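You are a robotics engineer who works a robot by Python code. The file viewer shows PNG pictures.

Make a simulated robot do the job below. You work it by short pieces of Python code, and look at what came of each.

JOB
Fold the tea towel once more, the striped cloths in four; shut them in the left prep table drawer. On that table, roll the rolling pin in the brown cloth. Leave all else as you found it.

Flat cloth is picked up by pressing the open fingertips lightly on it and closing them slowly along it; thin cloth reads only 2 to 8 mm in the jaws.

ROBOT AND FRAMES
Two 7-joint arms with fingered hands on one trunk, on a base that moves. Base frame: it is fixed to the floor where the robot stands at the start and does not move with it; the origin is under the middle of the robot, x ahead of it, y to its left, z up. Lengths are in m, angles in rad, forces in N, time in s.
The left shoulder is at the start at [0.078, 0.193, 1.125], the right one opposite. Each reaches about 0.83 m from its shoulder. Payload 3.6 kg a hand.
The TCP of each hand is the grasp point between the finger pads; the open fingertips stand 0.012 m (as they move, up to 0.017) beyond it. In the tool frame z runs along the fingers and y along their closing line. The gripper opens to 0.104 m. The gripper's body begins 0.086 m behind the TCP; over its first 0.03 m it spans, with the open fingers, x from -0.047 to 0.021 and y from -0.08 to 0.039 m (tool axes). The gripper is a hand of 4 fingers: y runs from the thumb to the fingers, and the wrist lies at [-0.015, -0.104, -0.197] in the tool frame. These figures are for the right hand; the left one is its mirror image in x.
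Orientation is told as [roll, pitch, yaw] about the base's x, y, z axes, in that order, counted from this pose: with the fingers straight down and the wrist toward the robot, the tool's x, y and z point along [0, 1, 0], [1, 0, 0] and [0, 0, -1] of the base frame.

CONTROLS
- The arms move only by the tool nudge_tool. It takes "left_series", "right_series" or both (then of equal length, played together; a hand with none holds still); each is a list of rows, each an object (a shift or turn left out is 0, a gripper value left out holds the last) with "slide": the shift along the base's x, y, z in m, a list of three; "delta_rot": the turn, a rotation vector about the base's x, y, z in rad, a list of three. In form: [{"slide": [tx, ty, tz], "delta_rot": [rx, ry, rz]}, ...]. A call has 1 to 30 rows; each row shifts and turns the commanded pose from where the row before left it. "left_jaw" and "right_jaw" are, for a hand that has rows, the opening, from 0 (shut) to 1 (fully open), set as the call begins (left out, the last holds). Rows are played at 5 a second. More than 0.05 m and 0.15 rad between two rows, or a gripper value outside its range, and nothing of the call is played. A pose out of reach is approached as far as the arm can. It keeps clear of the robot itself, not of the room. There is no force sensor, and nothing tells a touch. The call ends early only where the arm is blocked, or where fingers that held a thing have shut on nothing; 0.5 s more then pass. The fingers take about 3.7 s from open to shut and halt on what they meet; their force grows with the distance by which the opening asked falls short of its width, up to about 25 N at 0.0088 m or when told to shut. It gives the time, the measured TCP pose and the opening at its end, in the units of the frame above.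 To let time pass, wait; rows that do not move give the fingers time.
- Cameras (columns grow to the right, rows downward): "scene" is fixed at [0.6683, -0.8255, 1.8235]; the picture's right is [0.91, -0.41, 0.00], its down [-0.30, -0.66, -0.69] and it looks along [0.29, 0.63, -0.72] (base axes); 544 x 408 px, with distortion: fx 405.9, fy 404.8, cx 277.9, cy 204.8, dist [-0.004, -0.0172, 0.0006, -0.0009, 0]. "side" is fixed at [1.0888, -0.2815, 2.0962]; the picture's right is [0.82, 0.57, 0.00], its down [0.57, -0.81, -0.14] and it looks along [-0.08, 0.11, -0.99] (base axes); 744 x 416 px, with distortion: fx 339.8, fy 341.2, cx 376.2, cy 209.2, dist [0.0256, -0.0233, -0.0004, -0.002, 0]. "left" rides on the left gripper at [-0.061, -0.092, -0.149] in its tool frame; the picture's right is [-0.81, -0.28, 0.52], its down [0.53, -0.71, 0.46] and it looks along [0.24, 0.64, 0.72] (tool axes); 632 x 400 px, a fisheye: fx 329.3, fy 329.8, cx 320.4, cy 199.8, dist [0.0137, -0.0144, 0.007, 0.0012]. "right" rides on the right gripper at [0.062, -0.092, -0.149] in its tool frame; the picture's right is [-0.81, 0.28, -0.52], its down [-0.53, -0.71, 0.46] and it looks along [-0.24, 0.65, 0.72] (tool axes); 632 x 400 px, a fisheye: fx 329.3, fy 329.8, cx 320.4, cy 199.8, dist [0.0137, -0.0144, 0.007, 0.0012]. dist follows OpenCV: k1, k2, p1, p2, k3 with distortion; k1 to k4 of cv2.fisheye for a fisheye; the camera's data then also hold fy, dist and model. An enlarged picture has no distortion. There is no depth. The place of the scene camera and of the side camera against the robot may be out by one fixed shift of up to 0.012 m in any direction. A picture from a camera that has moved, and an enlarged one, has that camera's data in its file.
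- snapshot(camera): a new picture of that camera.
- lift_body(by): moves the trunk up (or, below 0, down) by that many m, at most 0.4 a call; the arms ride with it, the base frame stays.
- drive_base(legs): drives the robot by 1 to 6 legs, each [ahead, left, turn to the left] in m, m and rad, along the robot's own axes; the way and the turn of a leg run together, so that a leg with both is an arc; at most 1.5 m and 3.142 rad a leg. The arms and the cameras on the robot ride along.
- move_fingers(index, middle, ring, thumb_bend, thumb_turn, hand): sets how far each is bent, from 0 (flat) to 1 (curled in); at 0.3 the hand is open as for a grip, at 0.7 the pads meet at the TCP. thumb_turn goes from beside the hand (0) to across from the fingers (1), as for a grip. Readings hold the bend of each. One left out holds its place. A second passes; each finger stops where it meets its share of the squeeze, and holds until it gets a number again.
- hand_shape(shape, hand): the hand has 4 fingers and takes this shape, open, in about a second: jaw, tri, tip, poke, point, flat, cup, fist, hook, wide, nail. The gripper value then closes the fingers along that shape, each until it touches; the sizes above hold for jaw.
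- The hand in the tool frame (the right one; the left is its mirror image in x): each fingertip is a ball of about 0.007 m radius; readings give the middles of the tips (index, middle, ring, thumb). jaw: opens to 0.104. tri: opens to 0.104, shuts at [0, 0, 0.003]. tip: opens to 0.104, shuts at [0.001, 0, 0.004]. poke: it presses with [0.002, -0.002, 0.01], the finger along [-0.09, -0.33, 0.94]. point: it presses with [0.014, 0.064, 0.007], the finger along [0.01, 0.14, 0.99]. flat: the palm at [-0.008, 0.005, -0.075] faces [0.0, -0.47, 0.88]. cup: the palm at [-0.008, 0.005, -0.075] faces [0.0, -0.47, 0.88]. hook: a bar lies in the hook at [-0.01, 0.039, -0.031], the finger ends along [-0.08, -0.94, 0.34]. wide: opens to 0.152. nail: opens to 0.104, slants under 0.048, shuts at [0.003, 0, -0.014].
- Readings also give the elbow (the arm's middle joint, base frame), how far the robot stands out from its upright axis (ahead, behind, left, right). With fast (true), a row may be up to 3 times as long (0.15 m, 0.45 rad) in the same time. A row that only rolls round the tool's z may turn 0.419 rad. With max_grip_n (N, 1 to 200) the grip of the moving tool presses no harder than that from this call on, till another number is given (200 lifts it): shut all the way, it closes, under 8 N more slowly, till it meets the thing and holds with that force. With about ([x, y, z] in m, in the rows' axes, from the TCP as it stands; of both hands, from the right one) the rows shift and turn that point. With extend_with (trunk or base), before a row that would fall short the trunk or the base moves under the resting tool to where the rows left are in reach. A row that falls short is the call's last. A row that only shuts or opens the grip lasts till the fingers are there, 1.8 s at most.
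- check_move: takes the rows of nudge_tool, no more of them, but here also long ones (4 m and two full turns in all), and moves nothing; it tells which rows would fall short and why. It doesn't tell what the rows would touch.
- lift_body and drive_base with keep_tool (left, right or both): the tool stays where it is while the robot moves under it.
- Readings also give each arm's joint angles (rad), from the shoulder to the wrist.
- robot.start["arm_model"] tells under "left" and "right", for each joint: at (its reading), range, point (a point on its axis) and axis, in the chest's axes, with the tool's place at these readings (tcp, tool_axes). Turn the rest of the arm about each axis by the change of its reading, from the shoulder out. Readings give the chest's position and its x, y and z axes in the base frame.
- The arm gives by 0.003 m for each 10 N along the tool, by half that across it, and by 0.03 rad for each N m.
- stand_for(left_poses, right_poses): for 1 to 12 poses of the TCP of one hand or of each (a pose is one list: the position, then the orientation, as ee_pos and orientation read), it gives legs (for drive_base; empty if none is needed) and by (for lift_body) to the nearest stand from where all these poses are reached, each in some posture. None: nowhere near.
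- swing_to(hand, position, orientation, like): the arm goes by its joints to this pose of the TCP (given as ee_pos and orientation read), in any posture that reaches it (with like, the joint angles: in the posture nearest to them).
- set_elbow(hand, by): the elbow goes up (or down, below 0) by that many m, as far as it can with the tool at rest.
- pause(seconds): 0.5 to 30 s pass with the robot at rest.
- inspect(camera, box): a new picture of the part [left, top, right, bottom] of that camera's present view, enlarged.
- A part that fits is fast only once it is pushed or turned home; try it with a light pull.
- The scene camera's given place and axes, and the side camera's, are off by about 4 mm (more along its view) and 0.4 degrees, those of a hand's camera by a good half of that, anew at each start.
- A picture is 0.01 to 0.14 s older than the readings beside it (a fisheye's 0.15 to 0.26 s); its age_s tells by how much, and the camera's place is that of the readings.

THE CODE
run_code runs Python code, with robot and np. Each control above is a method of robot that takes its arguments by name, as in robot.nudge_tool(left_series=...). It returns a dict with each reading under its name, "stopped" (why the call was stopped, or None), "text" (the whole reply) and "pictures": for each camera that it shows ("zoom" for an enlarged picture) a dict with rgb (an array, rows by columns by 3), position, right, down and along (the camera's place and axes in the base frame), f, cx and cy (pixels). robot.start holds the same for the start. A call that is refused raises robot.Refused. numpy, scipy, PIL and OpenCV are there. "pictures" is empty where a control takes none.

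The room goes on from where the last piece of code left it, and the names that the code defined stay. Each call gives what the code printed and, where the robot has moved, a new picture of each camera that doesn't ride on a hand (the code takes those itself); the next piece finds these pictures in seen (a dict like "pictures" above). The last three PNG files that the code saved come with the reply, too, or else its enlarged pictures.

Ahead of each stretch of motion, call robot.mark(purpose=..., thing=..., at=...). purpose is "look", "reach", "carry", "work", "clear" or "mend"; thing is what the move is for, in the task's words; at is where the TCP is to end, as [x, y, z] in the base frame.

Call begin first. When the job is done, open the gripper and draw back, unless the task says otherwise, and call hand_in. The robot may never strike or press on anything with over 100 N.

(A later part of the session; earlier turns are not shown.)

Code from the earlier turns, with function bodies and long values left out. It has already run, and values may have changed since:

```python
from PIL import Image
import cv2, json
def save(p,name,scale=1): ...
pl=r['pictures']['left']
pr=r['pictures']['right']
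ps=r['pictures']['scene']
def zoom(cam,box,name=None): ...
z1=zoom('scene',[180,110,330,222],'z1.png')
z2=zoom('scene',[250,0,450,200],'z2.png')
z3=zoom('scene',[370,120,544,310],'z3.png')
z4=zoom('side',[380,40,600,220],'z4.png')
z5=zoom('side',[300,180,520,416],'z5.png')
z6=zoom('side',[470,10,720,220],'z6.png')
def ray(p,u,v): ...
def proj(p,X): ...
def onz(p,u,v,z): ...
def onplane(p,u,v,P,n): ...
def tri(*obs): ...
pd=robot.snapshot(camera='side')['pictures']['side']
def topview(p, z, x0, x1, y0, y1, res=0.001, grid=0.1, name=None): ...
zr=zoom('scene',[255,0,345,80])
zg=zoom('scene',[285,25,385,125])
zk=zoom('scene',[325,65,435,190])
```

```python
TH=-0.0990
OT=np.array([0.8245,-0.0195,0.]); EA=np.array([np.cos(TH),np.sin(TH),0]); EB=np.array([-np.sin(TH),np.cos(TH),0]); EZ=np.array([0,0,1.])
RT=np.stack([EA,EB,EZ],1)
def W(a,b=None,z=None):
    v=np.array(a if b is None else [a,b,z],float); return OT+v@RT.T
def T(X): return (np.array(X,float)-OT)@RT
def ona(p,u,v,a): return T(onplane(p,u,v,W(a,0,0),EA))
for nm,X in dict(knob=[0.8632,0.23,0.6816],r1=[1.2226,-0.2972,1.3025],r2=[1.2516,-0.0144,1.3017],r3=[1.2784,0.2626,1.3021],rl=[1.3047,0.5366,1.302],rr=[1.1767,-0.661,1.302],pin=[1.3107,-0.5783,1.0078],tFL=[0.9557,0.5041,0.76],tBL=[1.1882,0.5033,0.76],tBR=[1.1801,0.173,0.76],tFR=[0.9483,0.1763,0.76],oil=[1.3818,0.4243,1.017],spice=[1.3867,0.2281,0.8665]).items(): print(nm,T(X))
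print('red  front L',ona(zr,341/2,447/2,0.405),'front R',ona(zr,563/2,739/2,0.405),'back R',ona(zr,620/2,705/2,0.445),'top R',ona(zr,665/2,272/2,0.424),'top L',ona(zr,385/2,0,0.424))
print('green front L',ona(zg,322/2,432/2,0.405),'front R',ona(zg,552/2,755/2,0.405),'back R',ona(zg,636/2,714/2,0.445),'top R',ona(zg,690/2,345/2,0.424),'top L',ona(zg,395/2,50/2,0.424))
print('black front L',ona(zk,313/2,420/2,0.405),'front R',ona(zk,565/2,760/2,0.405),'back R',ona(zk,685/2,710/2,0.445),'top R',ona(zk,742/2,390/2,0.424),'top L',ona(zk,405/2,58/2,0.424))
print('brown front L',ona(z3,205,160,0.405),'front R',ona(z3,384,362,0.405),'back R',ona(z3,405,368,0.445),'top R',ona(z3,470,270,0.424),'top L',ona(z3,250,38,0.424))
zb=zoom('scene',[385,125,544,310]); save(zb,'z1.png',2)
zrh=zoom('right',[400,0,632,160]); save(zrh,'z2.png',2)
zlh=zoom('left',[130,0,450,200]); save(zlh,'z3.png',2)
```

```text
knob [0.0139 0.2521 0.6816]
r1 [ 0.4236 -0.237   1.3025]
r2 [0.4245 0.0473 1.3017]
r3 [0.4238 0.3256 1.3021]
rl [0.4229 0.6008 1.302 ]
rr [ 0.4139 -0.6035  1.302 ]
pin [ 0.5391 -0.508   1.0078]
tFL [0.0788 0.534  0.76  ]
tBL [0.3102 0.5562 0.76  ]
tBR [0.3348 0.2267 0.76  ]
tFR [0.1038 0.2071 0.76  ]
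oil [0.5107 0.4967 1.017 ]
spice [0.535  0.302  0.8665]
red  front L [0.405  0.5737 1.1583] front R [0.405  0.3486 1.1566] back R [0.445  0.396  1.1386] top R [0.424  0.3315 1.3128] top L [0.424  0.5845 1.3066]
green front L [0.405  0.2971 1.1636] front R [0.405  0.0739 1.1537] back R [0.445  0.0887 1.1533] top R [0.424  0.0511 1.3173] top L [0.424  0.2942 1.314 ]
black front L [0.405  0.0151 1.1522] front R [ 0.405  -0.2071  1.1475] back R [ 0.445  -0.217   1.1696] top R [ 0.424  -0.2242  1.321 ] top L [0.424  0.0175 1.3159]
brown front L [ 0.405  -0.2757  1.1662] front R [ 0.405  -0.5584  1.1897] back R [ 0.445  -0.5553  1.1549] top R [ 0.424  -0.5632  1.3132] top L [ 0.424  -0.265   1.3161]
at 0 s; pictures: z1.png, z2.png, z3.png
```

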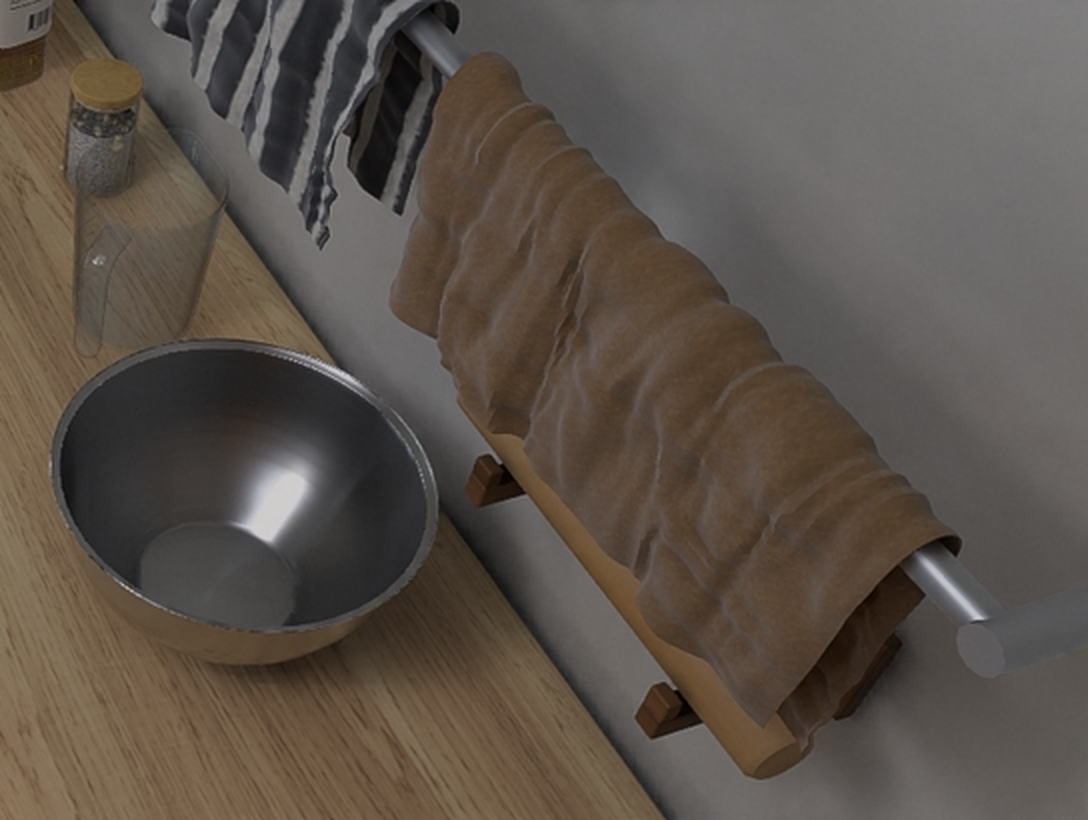

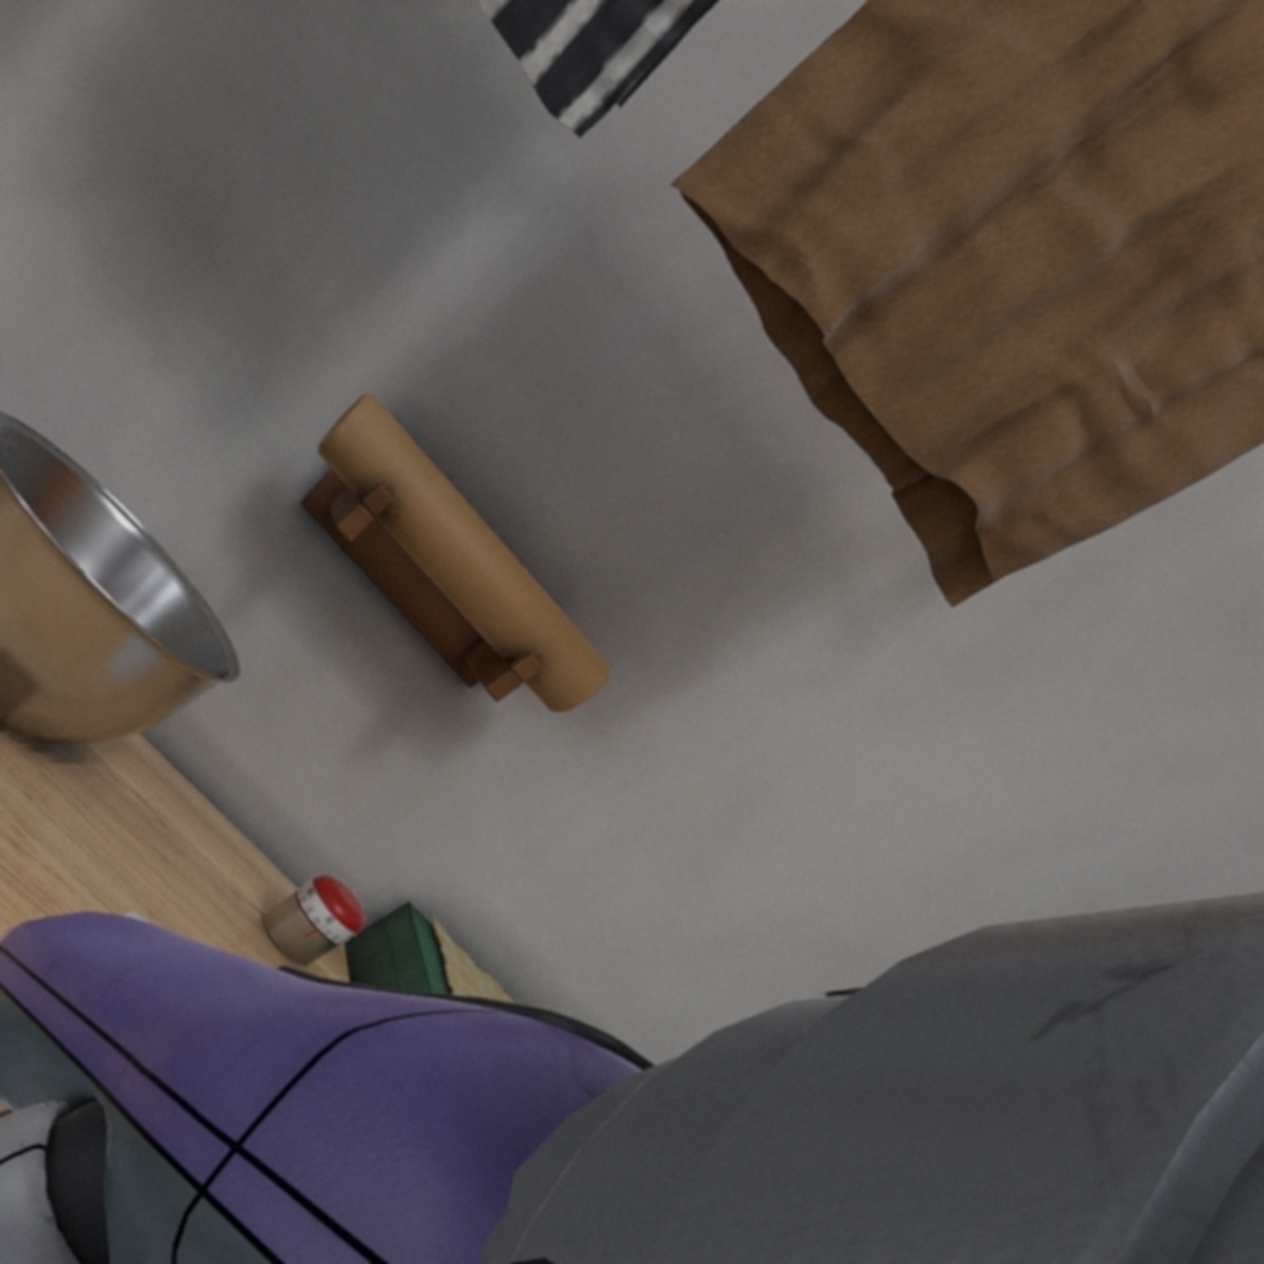

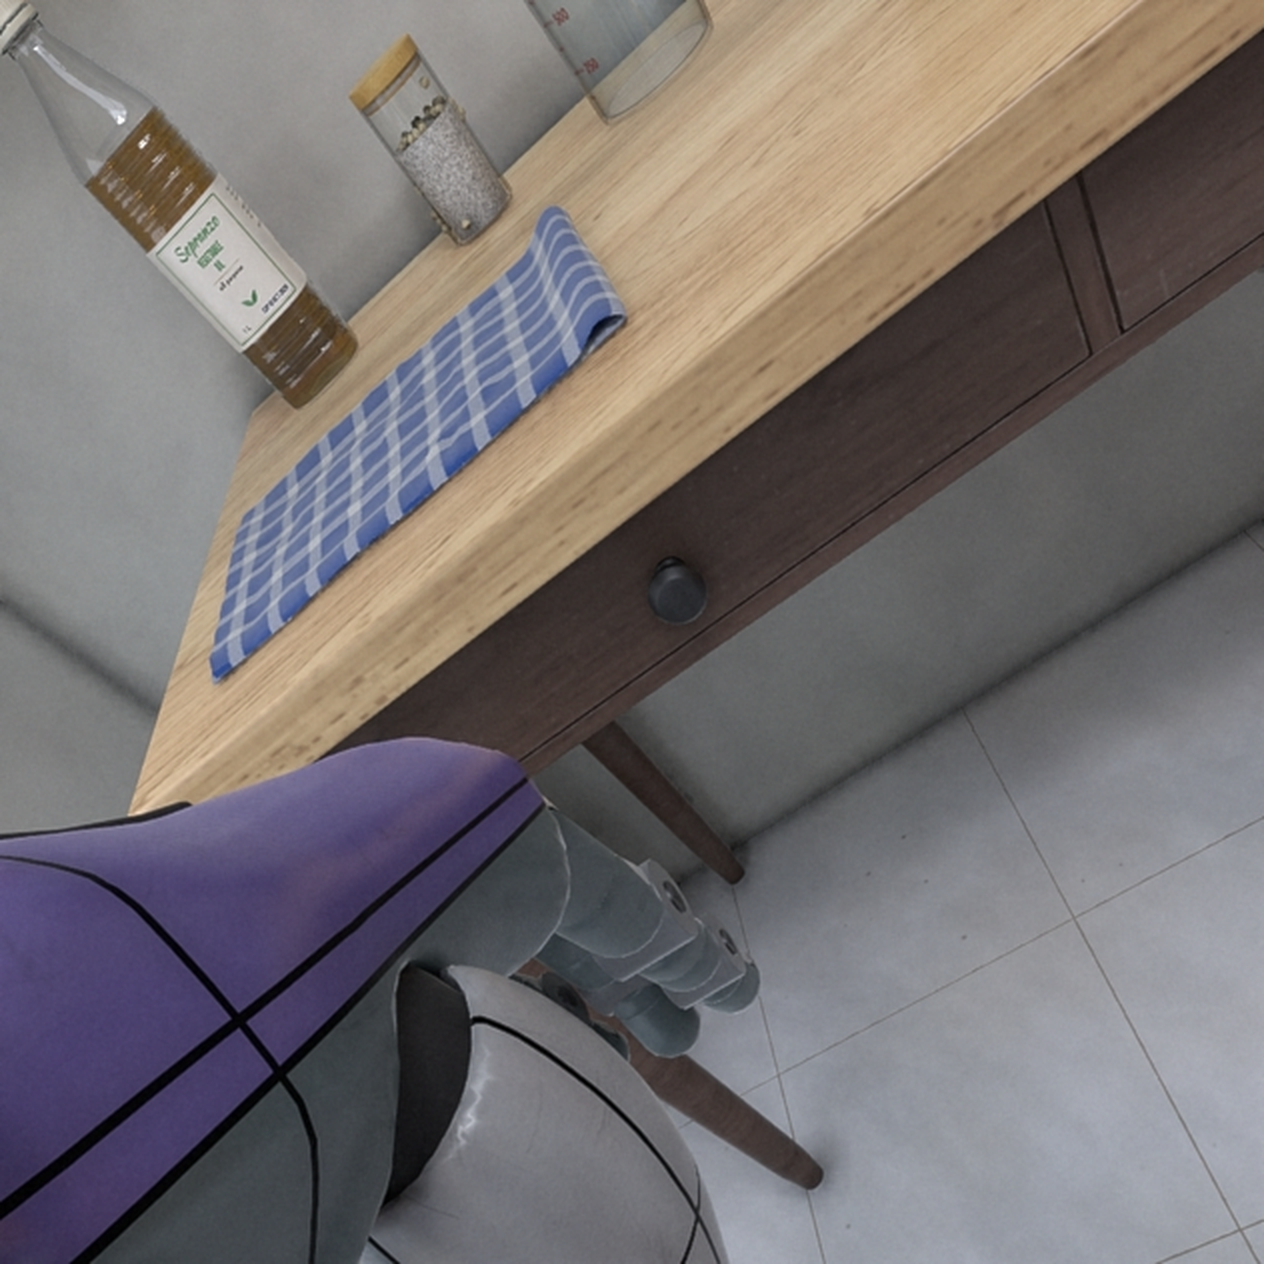

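```python
print('wall floor line',T(onz(z4,165,0,0)),T(onz(z4,250,70,0)),T(onz(ps,100,237,0)),T(onz(ps,200,213,0)))
print('ladder feet',T(onz(pd,315,72,0)),T(onz(pd,365,19,0)),T(onz(pd,246,15,0)),T(onz(ps,59,251,0)))
print('robot feet toe',T(onz(pd,283,117,0)),T(onz(ps,66,400,0)), 'robot',T([0,0,0]))
h=lambda u,v:(u/2,v/2)
print('pin R end',T(tri((zb,*h(778,760)),(zrh,*h(583,692)))[0]),tri((zb,*h(778,760)),(zrh,*h(583,692)))[1])
print('pin L end',T(tri((z5,417,225),(zrh,*h(343,422)))[0]))
print('hook L',T(tri((zb,*h(487,465)),(zrh,*h(378,490)))[0]),'hook R',T(tri((zb,*h(659,693)),(zrh,*h(530,659)))[0]))
for nm,a,b in [('black front R',(zk,*h(565,760)),(zrh,*h(580,136))),('black back R',(zk,*h(685,710)),(zrh,*h(620,105))),('brown front L',(zb,*h(391,305)),(zrh,*h(673,183))),('brown front R',(zb,*h(765,724)),(zrh,*h(993,578))),('brown back R',(zb,*h(806,756)),(zrh,*h(952,606)))]:
    X,e=tri(a,b); print(nm,T(X),e)
X,e=tri((zlh,*h(677,596)),(pr,253/2,27/2)); print('knob face',T(X),e)
for nm,uv in dict(drBR=(1090,356),drTR=(1046,208),dr2BL=(1123,330),apronbot=(1130,338),drbot=(527,758),knobbase=(668,566)).items(): print(nm,[ona(zlh,*h(*uv),a) for a in (0.03,0.04,0.05)])
print('edge top',ona(zlh,*h(900,188),0.0),'edge bottom',ona(zlh,*h(900,303),0.0))
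print('towel corners',[ (T(tri((zlh,*h(*u)),(z4,*v))[0]),tri((zlh,*h(*u)),(z4,*v))[1]) for u,v in [((216,680),(297,94)),((626,320),(191,237))]])
print('jug',T(onz(zlh,*h(655,70),0.75)), T(onz(z5,505,62,0.93)))
print('bowl rim',[T(onz(z5,u,v,0.865)) for u,v in [(326,150),(392,83),(392,217),(458,150)]])
print('scale',[T(onz(z5,u,v,0.77)) for u,v in [(181,104),(270,146),(237,217),(146,174)]])
```

```text
wall floor line [-0.5063  0.9492  0.    ] [-0.1868  0.9417  0.    ] [-0.5712  0.9313  0.    ] [0.0149 0.9329 0.    ]
ladder feet [-0.7897  0.4086  0.    ] [-0.7865  0.9066  0.    ] [-1.4066  0.4085  0.    ] [-0.794   0.8992  0.    ]
robot feet toe [-0.7406  0.0458  0.    ] [-0.7415  0.0372  0.    ] robot [-0.8224 -0.0621  0.    ]
pin R end [ 0.5265 -0.5108  1.0232] [0.0015, 0.0015]
pin L end [ 0.5274 -0.2327  1.0234]
hook L [ 0.5031 -0.2823  1.0125] hook R [ 0.5001 -0.4529  1.014 ]
black front R [ 0.4028 -0.2084  1.1518] [0.0018, 0.0018]
black back R [ 0.4431 -0.2176  1.1733] [0.0021, 0.0021]
brown front L [ 0.4102 -0.2641  1.1636] [0.0063, 0.0063]
brown front R [ 0.4177 -0.5536  1.1754] [0.0006, 0.0006]
brown back R [ 0.4352 -0.5656  1.1616] [0.0017, 0.0017]
knob face [0.0146 0.2539 0.6785] [0.0002, 0.0002]
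drBR [array([0.03  , 0.0049, 0.642 ]), array([0.04  , 0.0025, 0.6365]), array([0.05 , 0.   , 0.631])]
drTR [array([0.03  , 0.0037, 0.7167]), array([0.04  , 0.0013, 0.7125]), array([ 0.05  , -0.0011,  0.7083])]
dr2BL [array([ 0.03  , -0.0141,  0.643 ]), array([ 0.04  , -0.0169,  0.6376]), array([ 0.05  , -0.0196,  0.6321])]
apronbot [array([ 0.03  , -0.0164,  0.637 ]), array([ 0.04  , -0.0191,  0.6315]), array([ 0.05  , -0.0219,  0.6259])]
drbot [array([0.03  , 0.3982, 0.6435]), array([0.04  , 0.4026, 0.6381]), array([0.05  , 0.407 , 0.6326])]
knobbase [array([0.03  , 0.2506, 0.6884]), array([0.04  , 0.2524, 0.6838]), array([0.05  , 0.2543, 0.6791])]
edge top [0.     0.0649 0.7742] edge bottom [0.     0.0838 0.7359]
towel corners [(array([0.081 , 0.5252, 0.7782]), [0.0011, 0.0011]), (array([0.1064, 0.2023, 0.7746]), [0.0002, 0.0002])]
jug [0.6613 0.1159 0.75  ] [0.4831 0.1152 0.93  ]
bowl rim [array([ 0.331 , -0.2395,  0.865 ]), array([ 0.3457, -0.0492,  0.865 ]), array([ 0.5151, -0.2542,  0.865 ]), array([ 0.5323, -0.0669,  0.865 ])]
scale [array([ 0.0292, -0.3706,  0.77  ]), array([ 0.2366, -0.3123,  0.77  ]), array([ 0.2816, -0.4708,  0.77  ]), array([ 0.0731, -0.5309,  0.77  ])]
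at 0 s; pictures: none, as the robot has not moved
```

```python
from scipy.spatial.transform import Rotation as Rot
R0=np.array([[0,1,0],[1,0,0],[0,0,-1.]]).T
def Rof(o): return Rot.from_euler('xyz',o).as_matrix()@R0
def oof(R): return Rot.from_matrix(R@R0.T).as_euler('xyz')
def tips(r,hand):
    return np.array(r[hand+'_ee_pos'])+np.array(r[hand+'_fingertips'])@Rof(r[hand+'_orientation']).T
def mark(p,pts,name,scale=2,col=(255,0,0),rad=3):
    im=cv2.resize(p['rgb'],None,fx=scale,fy=scale,interpolation=cv2.INTER_CUBIC)
    for u,v in proj(p,pts):
        cv2.circle(im,(int(round((u+.5)*scale-.5)),int(round((v+.5)*scale-.5))),rad,col,1)
    if name: Image.fromarray(im).save(name)
    return im
st=robot.start
TP=np.vstack([tips(st,'left'),tips(st,'right')])
print(proj(ps,TP)); print(proj(pd,TP))
c1=zoom('scene',[85,265,175,333]); c2=zoom('scene',[20,190,110,258]); c3=zoom('side',[225,15,345,175]); c4=zoom('side',[225,105,335,170])
a=mark(c1,TP,None); b=mark(c2,TP,None); Image.fromarray(np.vstack([a,b])).save('z1.png')
c3=zoom('side',[255,10,365,75])
a=mark(c3,TP,None); b=mark(c4,TP,None); Image.fromarray(np.vstack([a,b])).save('z2.png')
print(a.shape,b.shape)
```

```text
[[ 83.3568 228.1999]
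 [ 83.2096 224.6572]
 [ 82.4011 220.3847]
 [ 45.3601 237.8978]
 [147.6188 297.3893]
 [149.3756 302.4993]
 [150.933  306.9478]
 [102.5444 315.2374]]
[[318.663   58.2043]
 [321.4247  55.1843]
 [323.801   51.4859]
 [296.3344  41.3075]
 [283.8777 150.8646]
 [281.4136 154.6692]
 [278.3525 158.3962]
 [257.624  134.3984]]
(834, 1488, 3) (834, 1488, 3)
at 0 s; pictures: z1.png, z2.png
```

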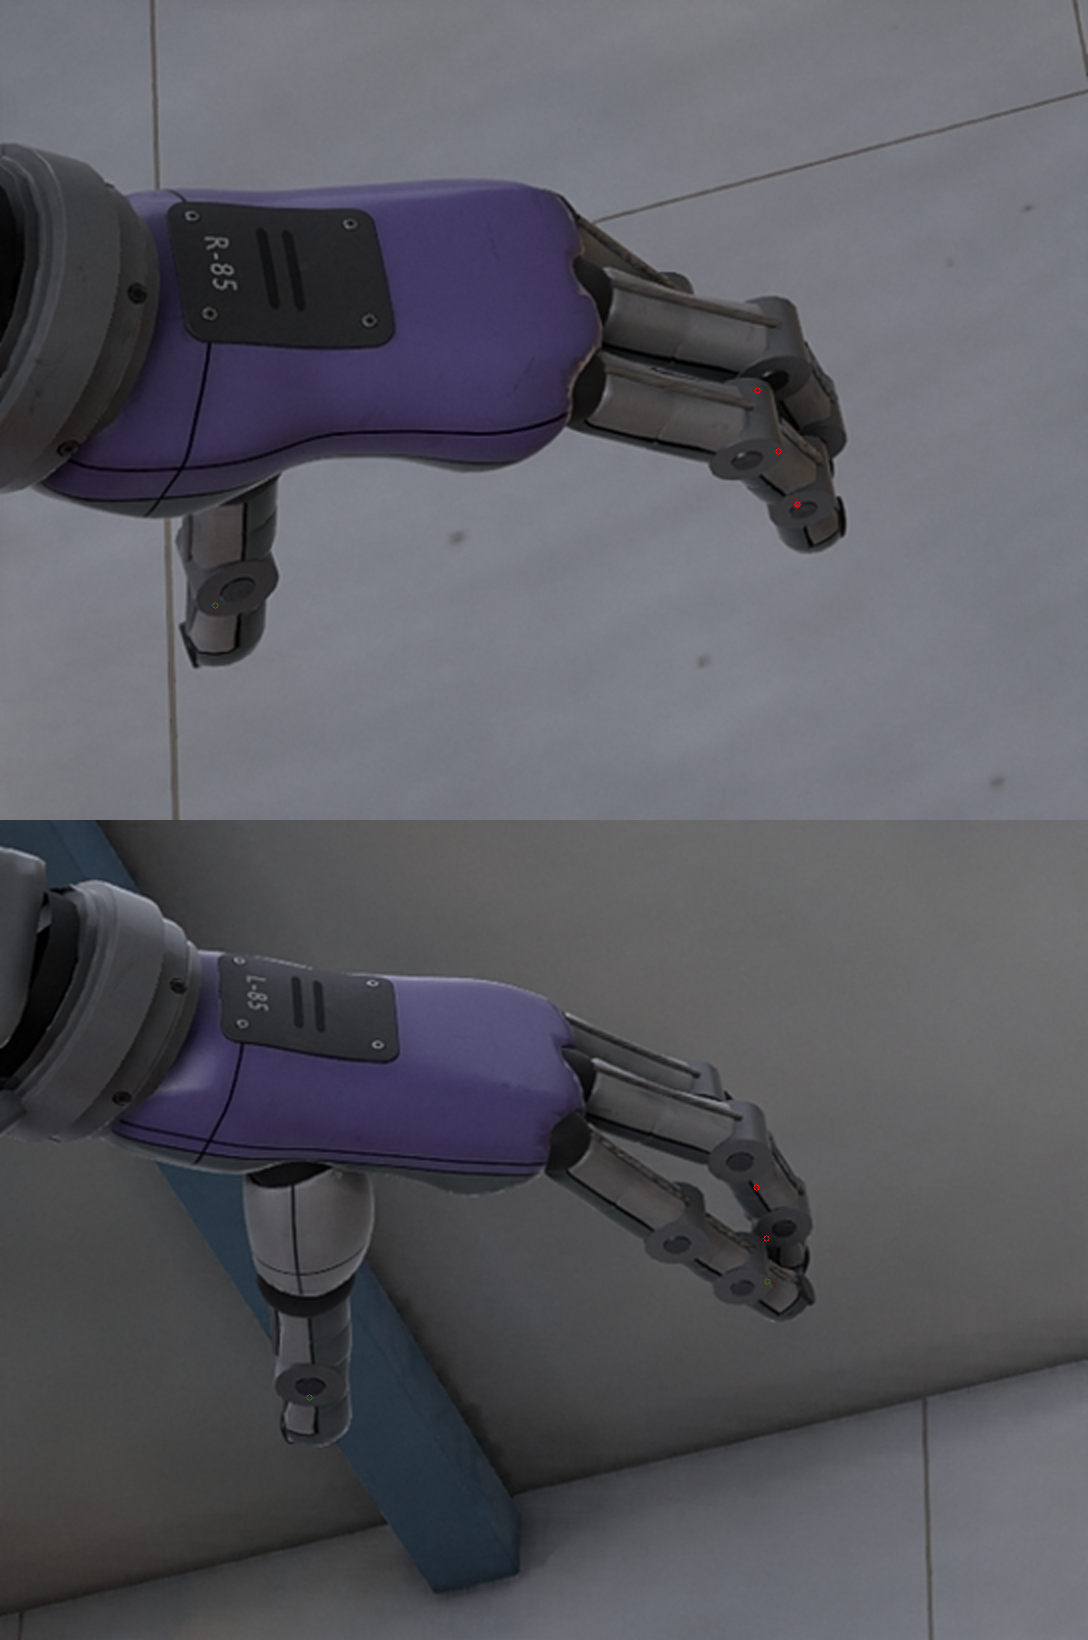

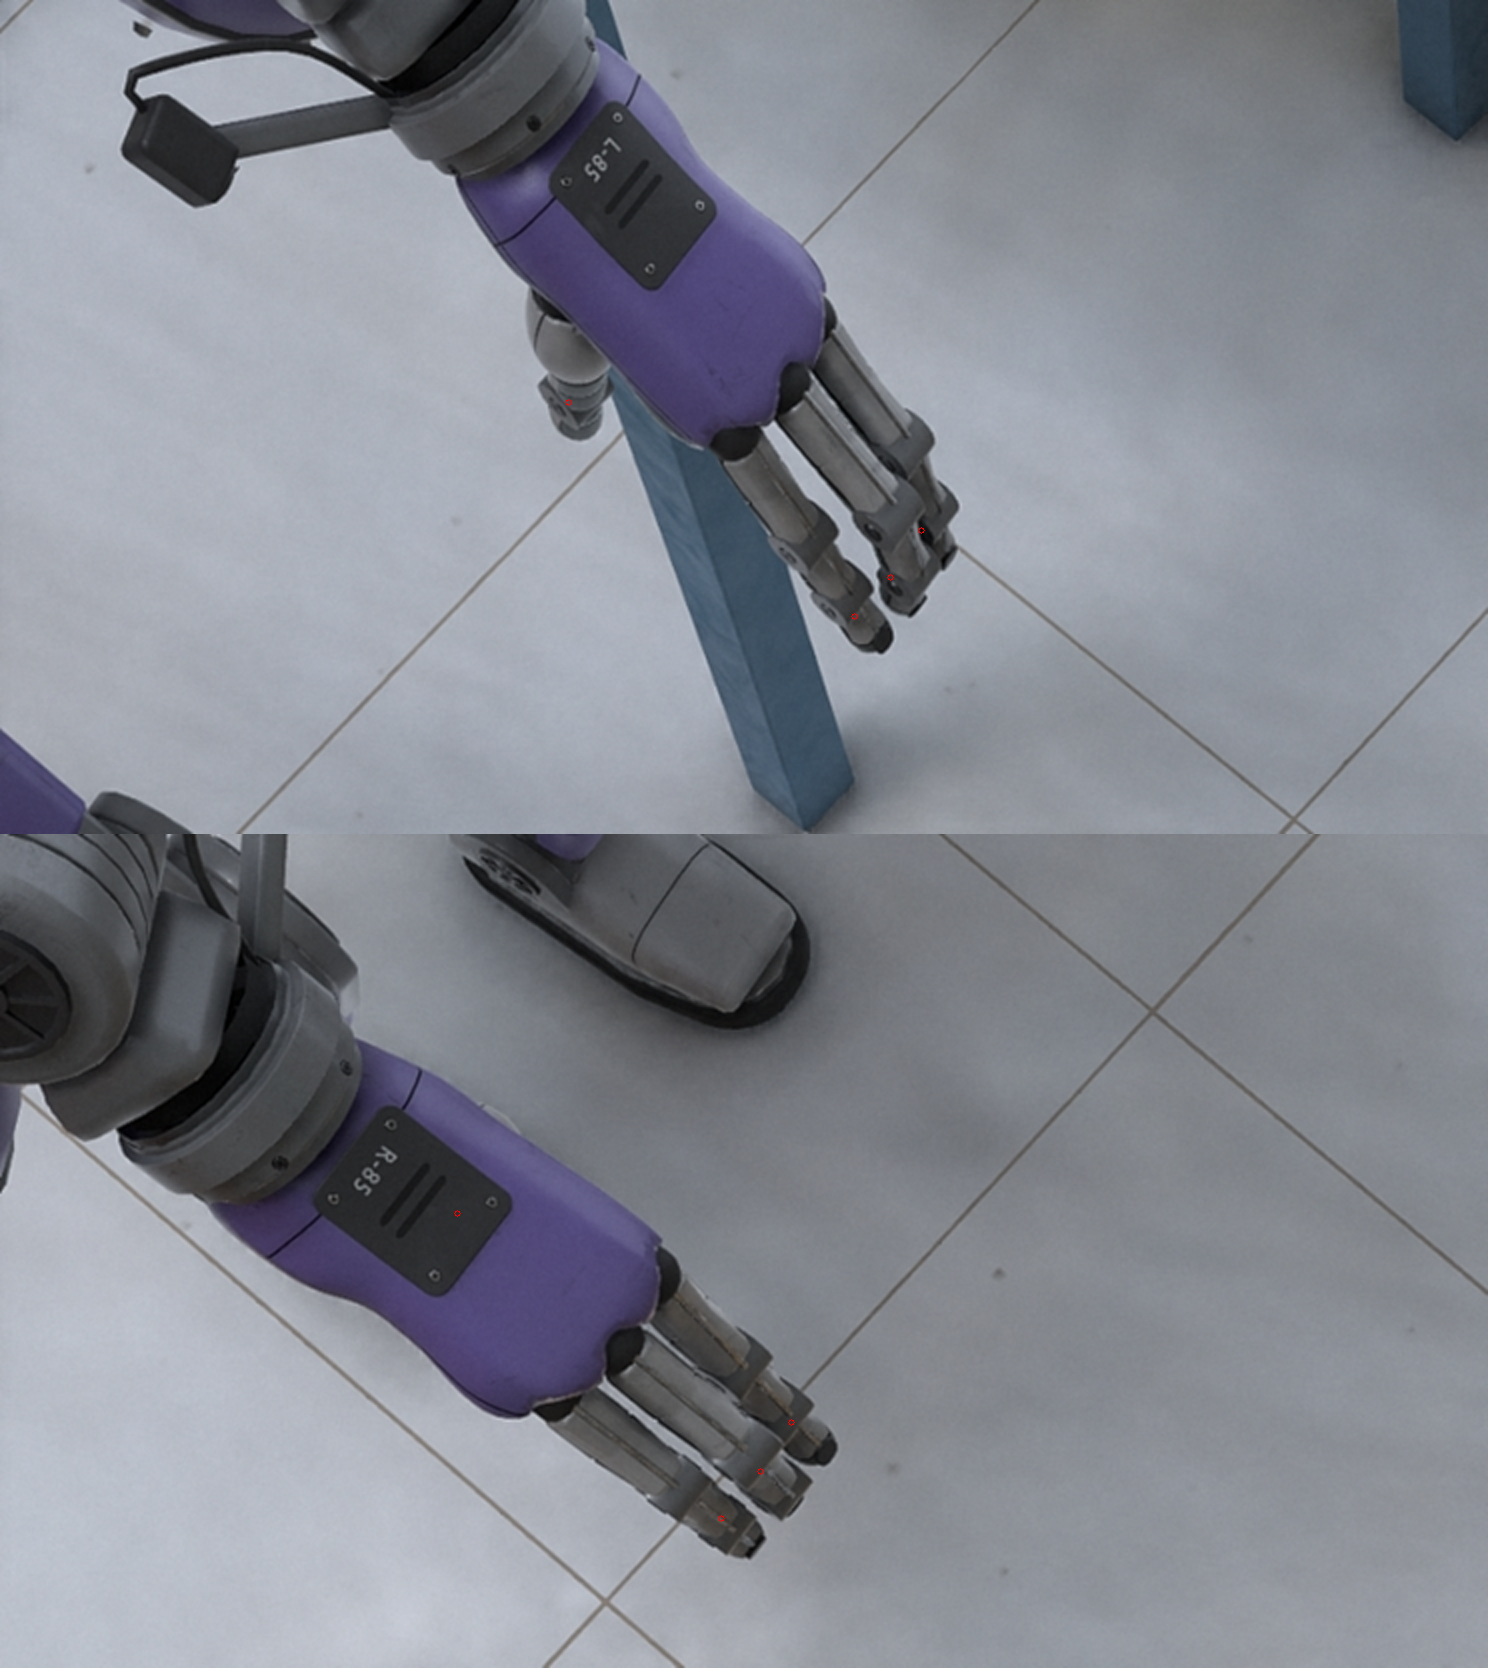

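```python
from scipy.optimize import least_squares
for p in (z1,z2,z3,zr,zg,zk,zb,c1,c2,ps): p['cam']='scene'
for p in (z4,z5,z6,c3,c4,pd): p['cam']='side'
for p in (pl,zlh): p['cam']='left'
for p in (pr,zrh): p['cam']='right'
CAL={k:np.zeros(6) for k in ('scene','side','left','right')}
def corr(p,cal=None):
    cal=CAL if cal is None else cal
    if p.get('corr'): p=p['raw']
    c=cal[p['cam']]; A=np.stack([p['right'],p['down'],p['along']],1)
    U,_,Vt=np.linalg.svd(A); A=U@Vt
    q=dict(p); q['position']=np.array(p['position'])+A@c[:3]; B=A@Rot.from_rotvec(c[3:]).as_matrix()
    q['right'],q['down'],q['along']=B[:,0],B[:,1],B[:,2]; q['corr']=True; q['raw']=p
    return q
h2=lambda u,v:((u+.5)/2-.5,(v+.5)/2-.5)
ANCH=[(c1,h2(812,527),TP[6]),(c1,h2(222,640),TP[7]),(c2,h2(787,477),TP[0]),(c2,h2(316,600),TP[3]),
      (c3,h2(869,634),TP[0]),(c3,h2(902,597),TP[1]),(c3,h2(577,419),TP[3]),(c4,h2(814,610),TP[4]),(c4,h2(783,661),TP[5]),(c4,h2(742,702),TP[6])]
TIES=[[(z1,(27,137)),(z4,(287,41))],[(z1,(104,154)),(z4,(297,94)),(zlh,h2(214,674))],[(z1,(294,106)),(z4,(406,164))],
 [(z1,(196,343)),(z4,(191,237)),(zlh,h2(626,320))],[(z1,(408,279)),(z4,(301,311))],
 [(z2,(239,292)),(z4,(447,343)),(zlh,h2(378,66))],
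 [(zb,h2(778,760)),(zrh,h2(583,692)),(z5,(319,356))],[(zb,h2(487,465)),(zrh,h2(378,490)),(z5,(389,236))],[(zb,h2(659,693)),(zrh,h2(530,659)),(z5,(326,312))],
 [(zk,h2(565,760)),(zrh,h2(580,136))],[(zk,h2(685,710)),(zrh,h2(620,105))],[(zb,h2(765,724)),(zrh,h2(993,578))],[(zb,h2(806,756)),(zrh,h2(952,606))],
 [(zlh,h2(677,596)),(pr,h2(253,27))],[(z3,(228,33)),(z5,(391,207))],[(z2,(275,151)),(z5,(528,41))],[(z2,(193,64)),(z4,(553,178))],
 [(ps,h2(378,678)),(c4,h2(606,768))] if False else [(z2,(193,172)),(z4,(562,209))]]
def fit(verbose=True):
    names=list(CAL)
    def res(x):
        cal={k:x[6*i:6*i+6] for i,k in enumerate(names)}; S=x[24:27]; out=[S/0.007]
        for k,p in (('scene',ps),('side',pd)):
            A=np.stack([p['right'],p['down'],p['along']],1)
            out+= [(cal[k][:3]-A.T@S)/np.array([.003,.003,.005]),cal[k][3:]/0.005]
        for k in ('left','right'): out+=[cal[k][:3]/0.002,cal[k][3:]/0.003]
        for p,uv,X in ANCH:
            o,d=ray(corr(p,cal),*uv); e=(X-o)-d*((X-o)@d); out.append(e/0.0015)
        for t in TIES:
            q=[(corr(p,cal),*uv) for p,uv in t]; X,_=tri(*q)
            for pp,u,v in q:
                o,d=ray(pp,u,v); out.append(((X-o)-d*((X-o)@d))/0.0012)
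        return np.concatenate(out)
    s=least_squares(res,np.zeros(27),loss='soft_l1',x_scale=0.003)
    for i,k in enumerate(names): CAL[k]=s.x[6*i:6*i+6]
    if verbose:
        print(CAL,s.x[24:],s.cost)
        for t in TIES:
            X,e=tri(*[(corr(p),*uv) for p,uv in t]); print(T(X),e)
fit()
print('corners',[T(onz(corr(p),u,v,0.762)) for p,u,v in [(z5,100,178),(z5,316,377),(z4,287,41),(z4,565,258)]])
print('edge top',[ona(corr(zlh),*h2(900,188),a) for a in (0,0.01)])
```

```text
{'scene': array([-0.0018,  0.0014,  0.0003,  0.0051, -0.0009,  0.0022]), 'side': array([-0.0048, -0.0111, -0.0023, -0.0049, -0.0013,  0.0041]), 'left': array([ 0.0003,  0.0001,  0.0006, -0.0018,  0.001 , -0.0007]), 'right': array([ 0.0002,  0.0004,  0.0003, -0.0005,  0.0001, -0.0002])} [-0.0049  0.0011  0.0005] 27.994394648307846
[-0.001   0.5939  0.7714] [0.0004, 0.0004]
[0.0762 0.5214 0.7811] [0.0006, 0.0005, 0.0003]
[0.3044 0.543  0.7784] [0.0028, 0.0028]
[0.0999 0.2022 0.7752] [0.0005, 0.0007, 0.0004]
[0.3282 0.2195 0.779 ] [0.0027, 0.0027]
[0.525  0.2911 0.8858] [0.0017, 0.0015, 0.0006]
[ 0.5266 -0.5085  1.0229] [0.0025, 0.0012, 0.0025]
[ 0.498  -0.2807  1.0138] [0.0017, 0.0015, 0.0018]
[ 0.4955 -0.4497  1.0145] [0.0016, 0.0001, 0.0016]
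[ 0.4011 -0.2067  1.1524] [0.0004, 0.0004]
[ 0.4414 -0.2159  1.1738] [0.0, 0.0]
[ 0.4152 -0.5513  1.1751] [0.0005, 0.0005]
[ 0.4326 -0.5633  1.1612] [0.0006, 0.0006]
[0.0151 0.2546 0.6771] [0.0002, 0.0002]
[ 0.4162 -0.2378  1.308 ] [0.0002, 0.0002]
[0.4178 0.045  1.3086] [0.0005, 0.0005]
[0.417  0.3193 1.3116] [0.001, 0.001]
[0.5023 0.4854 1.0323] [0.0016, 0.0016]
corners [array([-0.0087, -0.6057,  0.762 ]), array([ 0.612 , -0.6118,  0.762 ]), array([-0.0033,  0.5999,  0.762 ]), array([0.6169, 0.597 , 0.762 ])]
edge top [array([-0.    ,  0.0654,  0.773 ]), array([0.01  , 0.0639, 0.7697])]
at 0 s; pictures: none, as the robot has not moved
```

```python
from scipy.interpolate import PchipInterpolator, CubicSpline
from scipy.spatial.transform import Slerp, RotationSpline
AM=robot.start['arm_model']
def fk(hand,q,full=False):
    m=AM[hand]; R=np.eye(3); t=np.zeros(3); pts=[]; axs=[]
    for i in range(7):
        a=np.array(m['axis'][i]); a=a/np.linalg.norm(a); p=np.array(m['point'][i])
        pts.append(R@p+t); axs.append(R@a)
        Ri=cv2.Rodrigues(a*(q[i]-m['at'][i]))[0]; t=R@(p-Ri@p)+t; R=R@Ri
    P=R@np.array(m['tcp'])+t; A=R@np.array(m['tool_axes']).T
    return (P,A,np.array(pts),np.array(axs)) if full else (P,A)
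def chest_at(a,b,head=0,cx=0.0588,cz=1.1354,pitch=0.5438):
    Rb=Rot.from_euler('z',TH+head).as_matrix()
    return W(a,b,0)+Rb@np.array([cx,0,cz]), Rb@Rot.from_euler('y',pitch).as_matrix()
def ik(hand,P,R,chest,q0,n=60):
    c,Rc=chest; Pt=Rc.T@(P-c); Rt=Rc.T@R; q=np.array(q0,float); rg=np.array(AM[hand]['range']); mid=rg.mean(1); hw=(rg[:,1]-rg[:,0])/2
    for it in range(n):
        p,A,pts,axs=fk(hand,q,True)
        e=np.r_[Pt-p,0.3*cv2.Rodrigues(Rt@A.T)[0].ravel()]
        J=np.vstack([np.cross(axs,p-pts).T,0.3*axs.T]); Ji=J.T@np.linalg.inv(J@J.T+1e-4*np.eye(6))
        g=-((q-mid)/hw)**5*0.15*(it<n-10)
        dq=Ji@e+(np.eye(7)-Ji@J)@g; dq*=min(1,0.3/(np.abs(dq).max()+1e-9)); q=np.clip(q+dq,rg[:,0],rg[:,1])
    p,A,pts,axs=fk(hand,q,True)
    err=np.linalg.norm(np.r_[Pt-p,0.3*cv2.Rodrigues(Rt@A.T)[0].ravel()])
    return q,err,np.min(np.minimum(q-rg[:,0],rg[:,1]-q)),T(c+Rc@pts[3])
def RR(yaw=0,pitch=0,roll=0):
    # orientation in the table frame (degrees); pitch<0: fingers point forward (hand's own frame), then yaw
    return RT@Rot.from_euler('z',yaw,degrees=True).as_matrix()@Rot.from_euler('y',pitch,degrees=True).as_matrix()@Rot.from_euler('x',roll,degrees=True).as_matrix()@R0
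Q0={h_:np.array(AM[h_]['at']) for h_ in ('left','right')}
def test(hand,poses,ch):
    q=Q0[hand]
    for P,R in poses:
        q,e,m,el=ik(hand,W(P),R,ch,q); print('  ',hand,np.round(P,2),'err %.3f marg %.2f'%(e,m),np.round(q,2),np.round(el,2))
for a0,b0 in [(-0.25,0.38),(-0.32,0.38)]:
    ch=chest_at(a0,b0); print(a0,b0)
    for nm,(aL,aR) in dict(Lfar=(0.29,0.135),Rfar=(0.135,0.29)).items():
        print(nm)
        test('left',[((aL,0.22,0.785),RR(-85)),((aL,0.37,0.92),RR(-85,-10)),((aL-.02,0.53,0.80),RR(-85,-25))],ch)
        test('right',[((aR,0.22,0.785),RR(95)),((aR,0.37,0.92),RR(95,10)),((aR-.02,0.53,0.80),RR(95,25))],ch)
    print('rail')
    test('left',[((0.42,0.555,1.32),RR(0,-p)) for p in (45,25,0)],ch); test('right',[((0.42,0.36,1.32),RR(0,-p)) for p in (45,25,0)],ch)
print(robot.stand_for(left_poses=[list(W(0.42,0.555,1.33))+list(oof(RR(0,-20)))],right_poses=[list(W(0.42,0.36,1.33))+list(oof(RR(0,-20)))]))
```

```text
-0.25 0.38
Lfar
   left [0.29 0.22 0.78] err 0.000 marg 0.37 [ 1.56 -0.03 -1.07  1.04  1.22 -1.14 -0.66] [0.1  0.54 0.97]
   left [0.29 0.37 0.92] err 0.000 marg 0.76 [ 1.64  0.48 -0.94  1.54  1.59 -1.25 -0.64] [0.09 0.7  1.01]
   left [0.27 0.53 0.8 ] err 0.000 marg 0.70 [ 1.13  0.7  -0.54  1.37  1.88 -1.3  -1.33] [-0.02  0.76  0.93]
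   right [0.14 0.22 0.78] err 0.000 marg 0.49 [ 1.13  1.04 -0.85  2.02  1.61 -1.19 -0.96] [-0.06 -0.07  0.99]
   right [0.14 0.37 0.92] err 0.000 marg 0.41 [ 1.87  0.62 -1.27  2.1   1.58 -1.35 -0.22] [0.09 0.03 1.07]
   right [0.12 0.53 0.8 ] err 0.000 marg 0.36 [ 1.82 -0.05 -1.6   1.59  1.28 -1.35 -0.02] [0.12 0.23 1.04]
Rfar
   left [0.14 0.22 0.78] err 0.000 marg 0.55 [ 1.33  0.15 -1.18  1.77  0.91 -1.25 -0.15] [0.05 0.59 0.91]
   left [0.14 0.37 0.92] err 0.000 marg 0.29 [ 1.49  0.71 -0.95  2.22  1.43 -1.16 -0.18] [0.04 0.76 0.99]
   left [0.12 0.53 0.8 ] err 0.000 marg 0.50 [ 0.6   1.09 -0.4   2.01  2.01 -0.96 -1.29] [-0.14  0.84  0.97]
   right [0.29 0.22 0.78] err 0.000 marg 0.64 [ 1.49  0.68 -0.97  1.3   1.68 -1.37 -1.25] [0.05 0.01 0.99]
   right [0.29 0.37 0.92] err 0.000 marg 0.59 [ 1.93  0.4  -1.26  1.39  1.66 -1.42 -0.71] [0.12 0.09 1.08]
   right [0.27 0.53 0.8 ] err 0.000 marg 0.16 [ 1.84 -0.24 -1.46  0.78  1.39 -1.34 -0.66] [0.11 0.29 1.05]
rail
   left [0.42 0.56 1.32] err 0.000 marg 0.52 [ 2.05  0.4  -0.47  1.59  0.39 -1.49  0.44] [0.12 0.68 1.13]
   left [0.42 0.56 1.32] err 0.000 marg 0.41 [ 2.39  0.41 -0.76  1.18  0.75 -1.6   0.45] [0.1  0.68 1.22]
   left [0.42 0.56 1.32] err 0.026 marg 0.00 [ 2.78  0.01 -0.85  0.03  0.82 -1.6   0.02] [0.06 0.55 1.33]
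   right [0.42 0.36 1.32] err 0.000 marg 0.51 [ 2.26  0.2  -0.86  1.45  0.35 -1.5   0.8 ] [0.13 0.15 1.19]
   right [0.42 0.36 1.32] err 0.000 marg 0.44 [ 2.49  0.1  -0.94  1.01  0.71 -1.57  0.68] [0.11 0.18 1.26]
   right [0.42 0.36 1.32] err 0.045 marg 0.30 [ 2.67 -0.09 -0.92  0.41  0.87 -1.7   0.41] [0.08 0.24 1.3 ]
-0.32 0.38
Lfar
   left [0.29 0.22 0.78] err 0.011 marg 0.10 [ 1.73 -0.3  -0.87  0.34  1.26 -1.11 -1.1 ] [0.03 0.46 1.03]
   left [0.29 0.37 0.92] err 0.000 marg 0.68 [ 1.73  0.3  -0.88  1.1   1.59 -1.33 -0.88] [0.05 0.64 1.03]
   left [0.27 0.53 0.8 ] err 0.000 marg 0.58 [ 1.38  0.51 -0.57  0.91  1.82 -1.43 -1.49] [-0.02  0.71  0.96]
   right [0.14 0.22 0.78] err 0.000 marg 0.73 [ 1.3   0.89 -0.91  1.73  1.65 -1.28 -1.06] [-0.08 -0.04  0.98]
   right [0.14 0.37 0.92] err 0.000 marg 0.64 [ 1.89  0.55 -1.27  1.81  1.63 -1.37 -0.44] [0.03 0.05 1.07]
   right [0.12 0.53 0.8 ] err 0.000 marg 0.32 [ 1.83 -0.08 -1.55  1.31  1.34 -1.34 -0.27] [0.05 0.24 1.04]
Rfar
   left [0.14 0.22 0.78] err 0.000 marg 0.50 [ 1.42  0.1  -1.13  1.5   1.05 -1.19 -0.35] [0.01 0.58 0.94]
   left [0.14 0.37 0.92] err 0.000 marg 0.58 [ 1.55  0.63 -0.95  1.94  1.52 -1.19 -0.38] [-0.01  0.74  1.  ]
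   left [0.12 0.53 0.8 ] err 0.000 marg 0.76 [ 0.85  0.9  -0.46  1.76  1.93 -1.15 -1.26] [-0.16  0.81  0.94]
   right [0.29 0.22 0.78] err 0.000 marg 0.54 [ 1.66  0.42 -0.95  0.74  1.63 -1.47 -1.5 ] [0.03 0.08 1.01]
   right [0.29 0.37 0.92] err 0.000 marg 0.52 [ 1.98  0.19 -1.2   0.89  1.64 -1.49 -1.  ] [0.07 0.15 1.09]
   right [0.27 0.53 0.8 ] err 0.038 marg 0.10 [ 1.87 -0.3  -1.42  0.47  1.42 -1.31 -0.89] [0.04 0.31 1.06]
rail
   left [0.42 0.56 1.32] err 0.000 marg 0.67 [ 2.1   0.26 -0.42  1.25  0.3  -1.27  0.31] [0.06 0.64 1.15]
   left [0.42 0.56 1.32] err 0.000 marg 0.53 [ 2.44  0.15 -0.51  0.65  0.47 -1.38  0.18] [0.04 0.61 1.25]
   left [0.42 0.56 1.32] err 0.079 marg 0.02 [ 2.71  0.01 -0.56  0.05  0.48 -1.52  0.02] [0.   0.56 1.32]
   right [0.42 0.36 1.32] err 0.000 marg 0.49 [ 2.28  0.09 -0.83  1.09  0.29 -1.25  0.7 ] [0.06 0.18 1.2 ]
   right [0.42 0.36 1.32] err 0.005 marg 0.06 [ 2.68 -0.23 -0.78  0.09  0.62 -1.14  0.33] [-0.    0.28  1.3 ]
   right [0.42 0.36 1.32] err 0.096 marg 0.06 [ 2.69 -0.2  -0.79  0.09  0.67 -1.51  0.27] [-0.    0.27  1.31]
{'stopped': None, 'text': 'legs: [[0.75, 0.225, 0.0]]\nby: 0.1', 'legs': [[0.75, 0.225, 0.0]], 'by': 0.1, 'pictures': {}}
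at 0 s; pictures: scene, side
```

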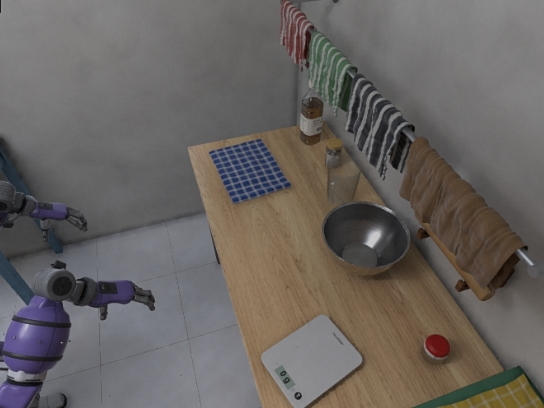

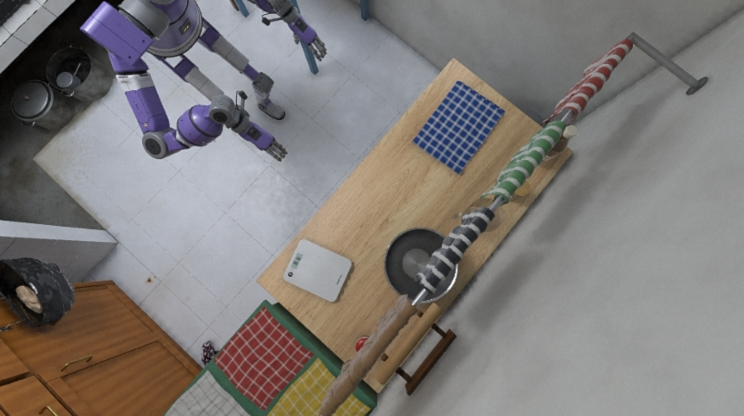

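```python
S=dict(robot.start); TIPLOG=[]
def upd(r):
    global S
    if 'left_ee_pos' in r:
        S=r
        for h_ in ('left','right'): TIPLOG.append((h_,r[h_+'_shape'],r[h_+'_width'],np.array(r[h_+'_fingertips'])))
    if r.get('stopped'): print('STOPPED:',r['stopped'])
    return r
def pose(hand): return T(S[hand+'_ee_pos']),Rof(S[hand+'_orientation'])
def ypr(R):
    e=Rot.from_matrix(RT.T@R@R0.T).as_euler('ZYX',degrees=True); return np.round(e,1)
def status():
    for h_ in ('left','right'):
        P,R=pose(h_); print(h_,P,ypr(R),'w',S[h_+'_width'],'q',np.round(S[h_+'_joint angles'],2),'el',np.round(T(S[h_+'_elbow']),2))
    b=S['robot x, y, heading']; print('base',T([b[0],b[1],0])[:2],round(b[2]-TH,4),'chest z',S['chest position'][2],'t',S['clock'])
def plan(wl=None,wr=None,step=0.035,rstep=0.12,n=None,ease=True,start=None,linear=False):
    # waypoints (P in table frame, R); both lists have equal length and are passed together
    ws={k:[(start or {}).get(k) or pose(k)]+[(np.array(p,float),R) for p,R in w] for k,w in (('left',wl),('right',wr)) if w}
    m=len(next(iter(ws.values())))
    seg=np.array([max(max(np.linalg.norm(w[i+1][0]-w[i][0])/step,Rot.from_matrix(w[i+1][1]@w[i][1].T).magnitude()/rstep) for w in ws.values()) for i in range(m-1)])+1e-3
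    s=np.r_[0,np.cumsum(seg)]
    N=n or max(1,int(np.ceil(s[-1]*1.05+(2 if ease and s[-1]>2 else 0))))
    while True:
        v=np.ones(N)
        if ease and N>=5: v[0]=v[-1]=0.35; v[1]=v[-2]=0.75
        t=np.r_[0,np.cumsum(v)]/v.sum()*s[-1]; t[-1]=s[-1]
        out={}; ok=True
        for k,w in ws.items():
            Pw=np.array([p for p,R in w])
            P=np.stack([np.interp(t,s,Pw[:,j]) for j in range(3)],1) if linear else PchipInterpolator(s,Pw)(t)
            Rs=Slerp(s,Rot.from_matrix([R for p,R in w]))(t)
            rows=[dict(slide=list(map(float,RT@(P[i+1]-P[i]))),delta_rot=list(map(float,(Rs[i+1]*Rs[i].inv()).as_rotvec()))) for i in range(N)]
            ok&=all(np.linalg.norm(r['slide'])<0.049 and np.linalg.norm(r['delta_rot'])<0.148 for r in rows); out[k]=rows
        if ok: return out
        N+=1
def play(rows,lj=None,rj=None,**kw):
    N=len(next(iter(rows.values()))); nc=int(np.ceil(N/30)); cuts=np.linspace(0,N,nc+1).astype(int)
    for i in range(nc):
        a={k+'_series':v[cuts[i]:cuts[i+1]] for k,v in rows.items()}
        if i==0:
            if lj is not None: a['left_jaw']=float(lj)
            if rj is not None: a['right_jaw']=float(rj)
        r=upd(robot.nudge_tool(**a,**kw))
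        if r.get('stopped'): break
    return r
def chk(rows):
    N=len(next(iter(rows.values())))
    if N>30:
        k=int(np.ceil(N/30)); rows={h_:[dict(slide=list(np.sum([r['slide'] for r in v[i:i+k]],0)),delta_rot=list(__import__('functools').reduce(lambda A,r:Rot.from_rotvec(r['delta_rot'])*A,v[i:i+k],Rot.identity()).as_rotvec())) for i in range(0,N,k)] for h_,v in rows.items()}
    print(N,'rows:',robot.check_move(**{k+'_series':v for k,v in rows.items()})['text'])
def mk(purpose,thing,at): robot.mark(purpose=purpose,thing=thing,at=[round(float(x),3) for x in W(at)])
def leg_to(a,b,head=0,frm=None):
    x,y,th=frm or S['robot x, y, heading']; d=(W(a,b,0)[:2]-[x,y]); dth=TH+head-th
    c,s=np.cos(th),np.sin(th); dl=np.array([c*d[0]+s*d[1],-s*d[0]+c*d[1]])
    if abs(dth)>1e-6:
        V=np.array([[np.sin(dth),-(1-np.cos(dth))],[1-np.cos(dth),np.sin(dth)]])/dth; dl=np.linalg.solve(V,dl)
    return [float(dl[0]),float(dl[1]),float(dth)]
def snap(cam,name=None,scale=2):
    p=robot.snapshot(camera=cam)['pictures'][cam]; p['cam']=cam
    if name: save(p,name,scale)
    return corr(p)
def zoom(cam,box,name=None,scale=1):
    p=robot.inspect(camera=cam,box=[int(x) for x in box])['pictures']['zoom']; p['cam']=cam
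    if name: save(p,name,scale)
    return corr(p)
def rel(P,R,a0,b0):
    # pose wanted after the drive -> the same pose against the robot as it stands now
    x,y,th=S['robot x, y, heading']; D=Rot.from_euler('z',th-TH).as_matrix()
    return T(np.array([x,y,0])+D@(W(P)-W(a0,b0,0))),D@R
A0,B0=-0.24,0.36
Lp=rel((0.285,0.25,0.90),RR(-85),A0,B0); Rp=rel((0.125,0.21,0.90),RR(95),A0,B0)
rows=plan([Lp],[Rp]); chk(rows); print(Lp[0],Rp[0],leg_to(A0,B0))
```

```text
17 rows: every row is in reach
left fingertips at the last pose, as now bent (base frame): [[0.525, -0.169, 0.898], [0.542, -0.168, 0.897], [0.559, -0.168, 0.9], [0.521, -0.052, 0.899]]
right fingertips at the last pose, as now bent (base frame): [[0.355, -0.092, 0.898], [0.372, -0.089, 0.897], [0.389, -0.088, 0.901], [0.371, -0.208, 0.899]]
[-0.2875 -0.1195  0.9   ] [-0.443  -0.1746  0.9   ] [0.6003863881080791, 0.39211334114349417, -0.096]
at 0 s; pictures: scene, side
```

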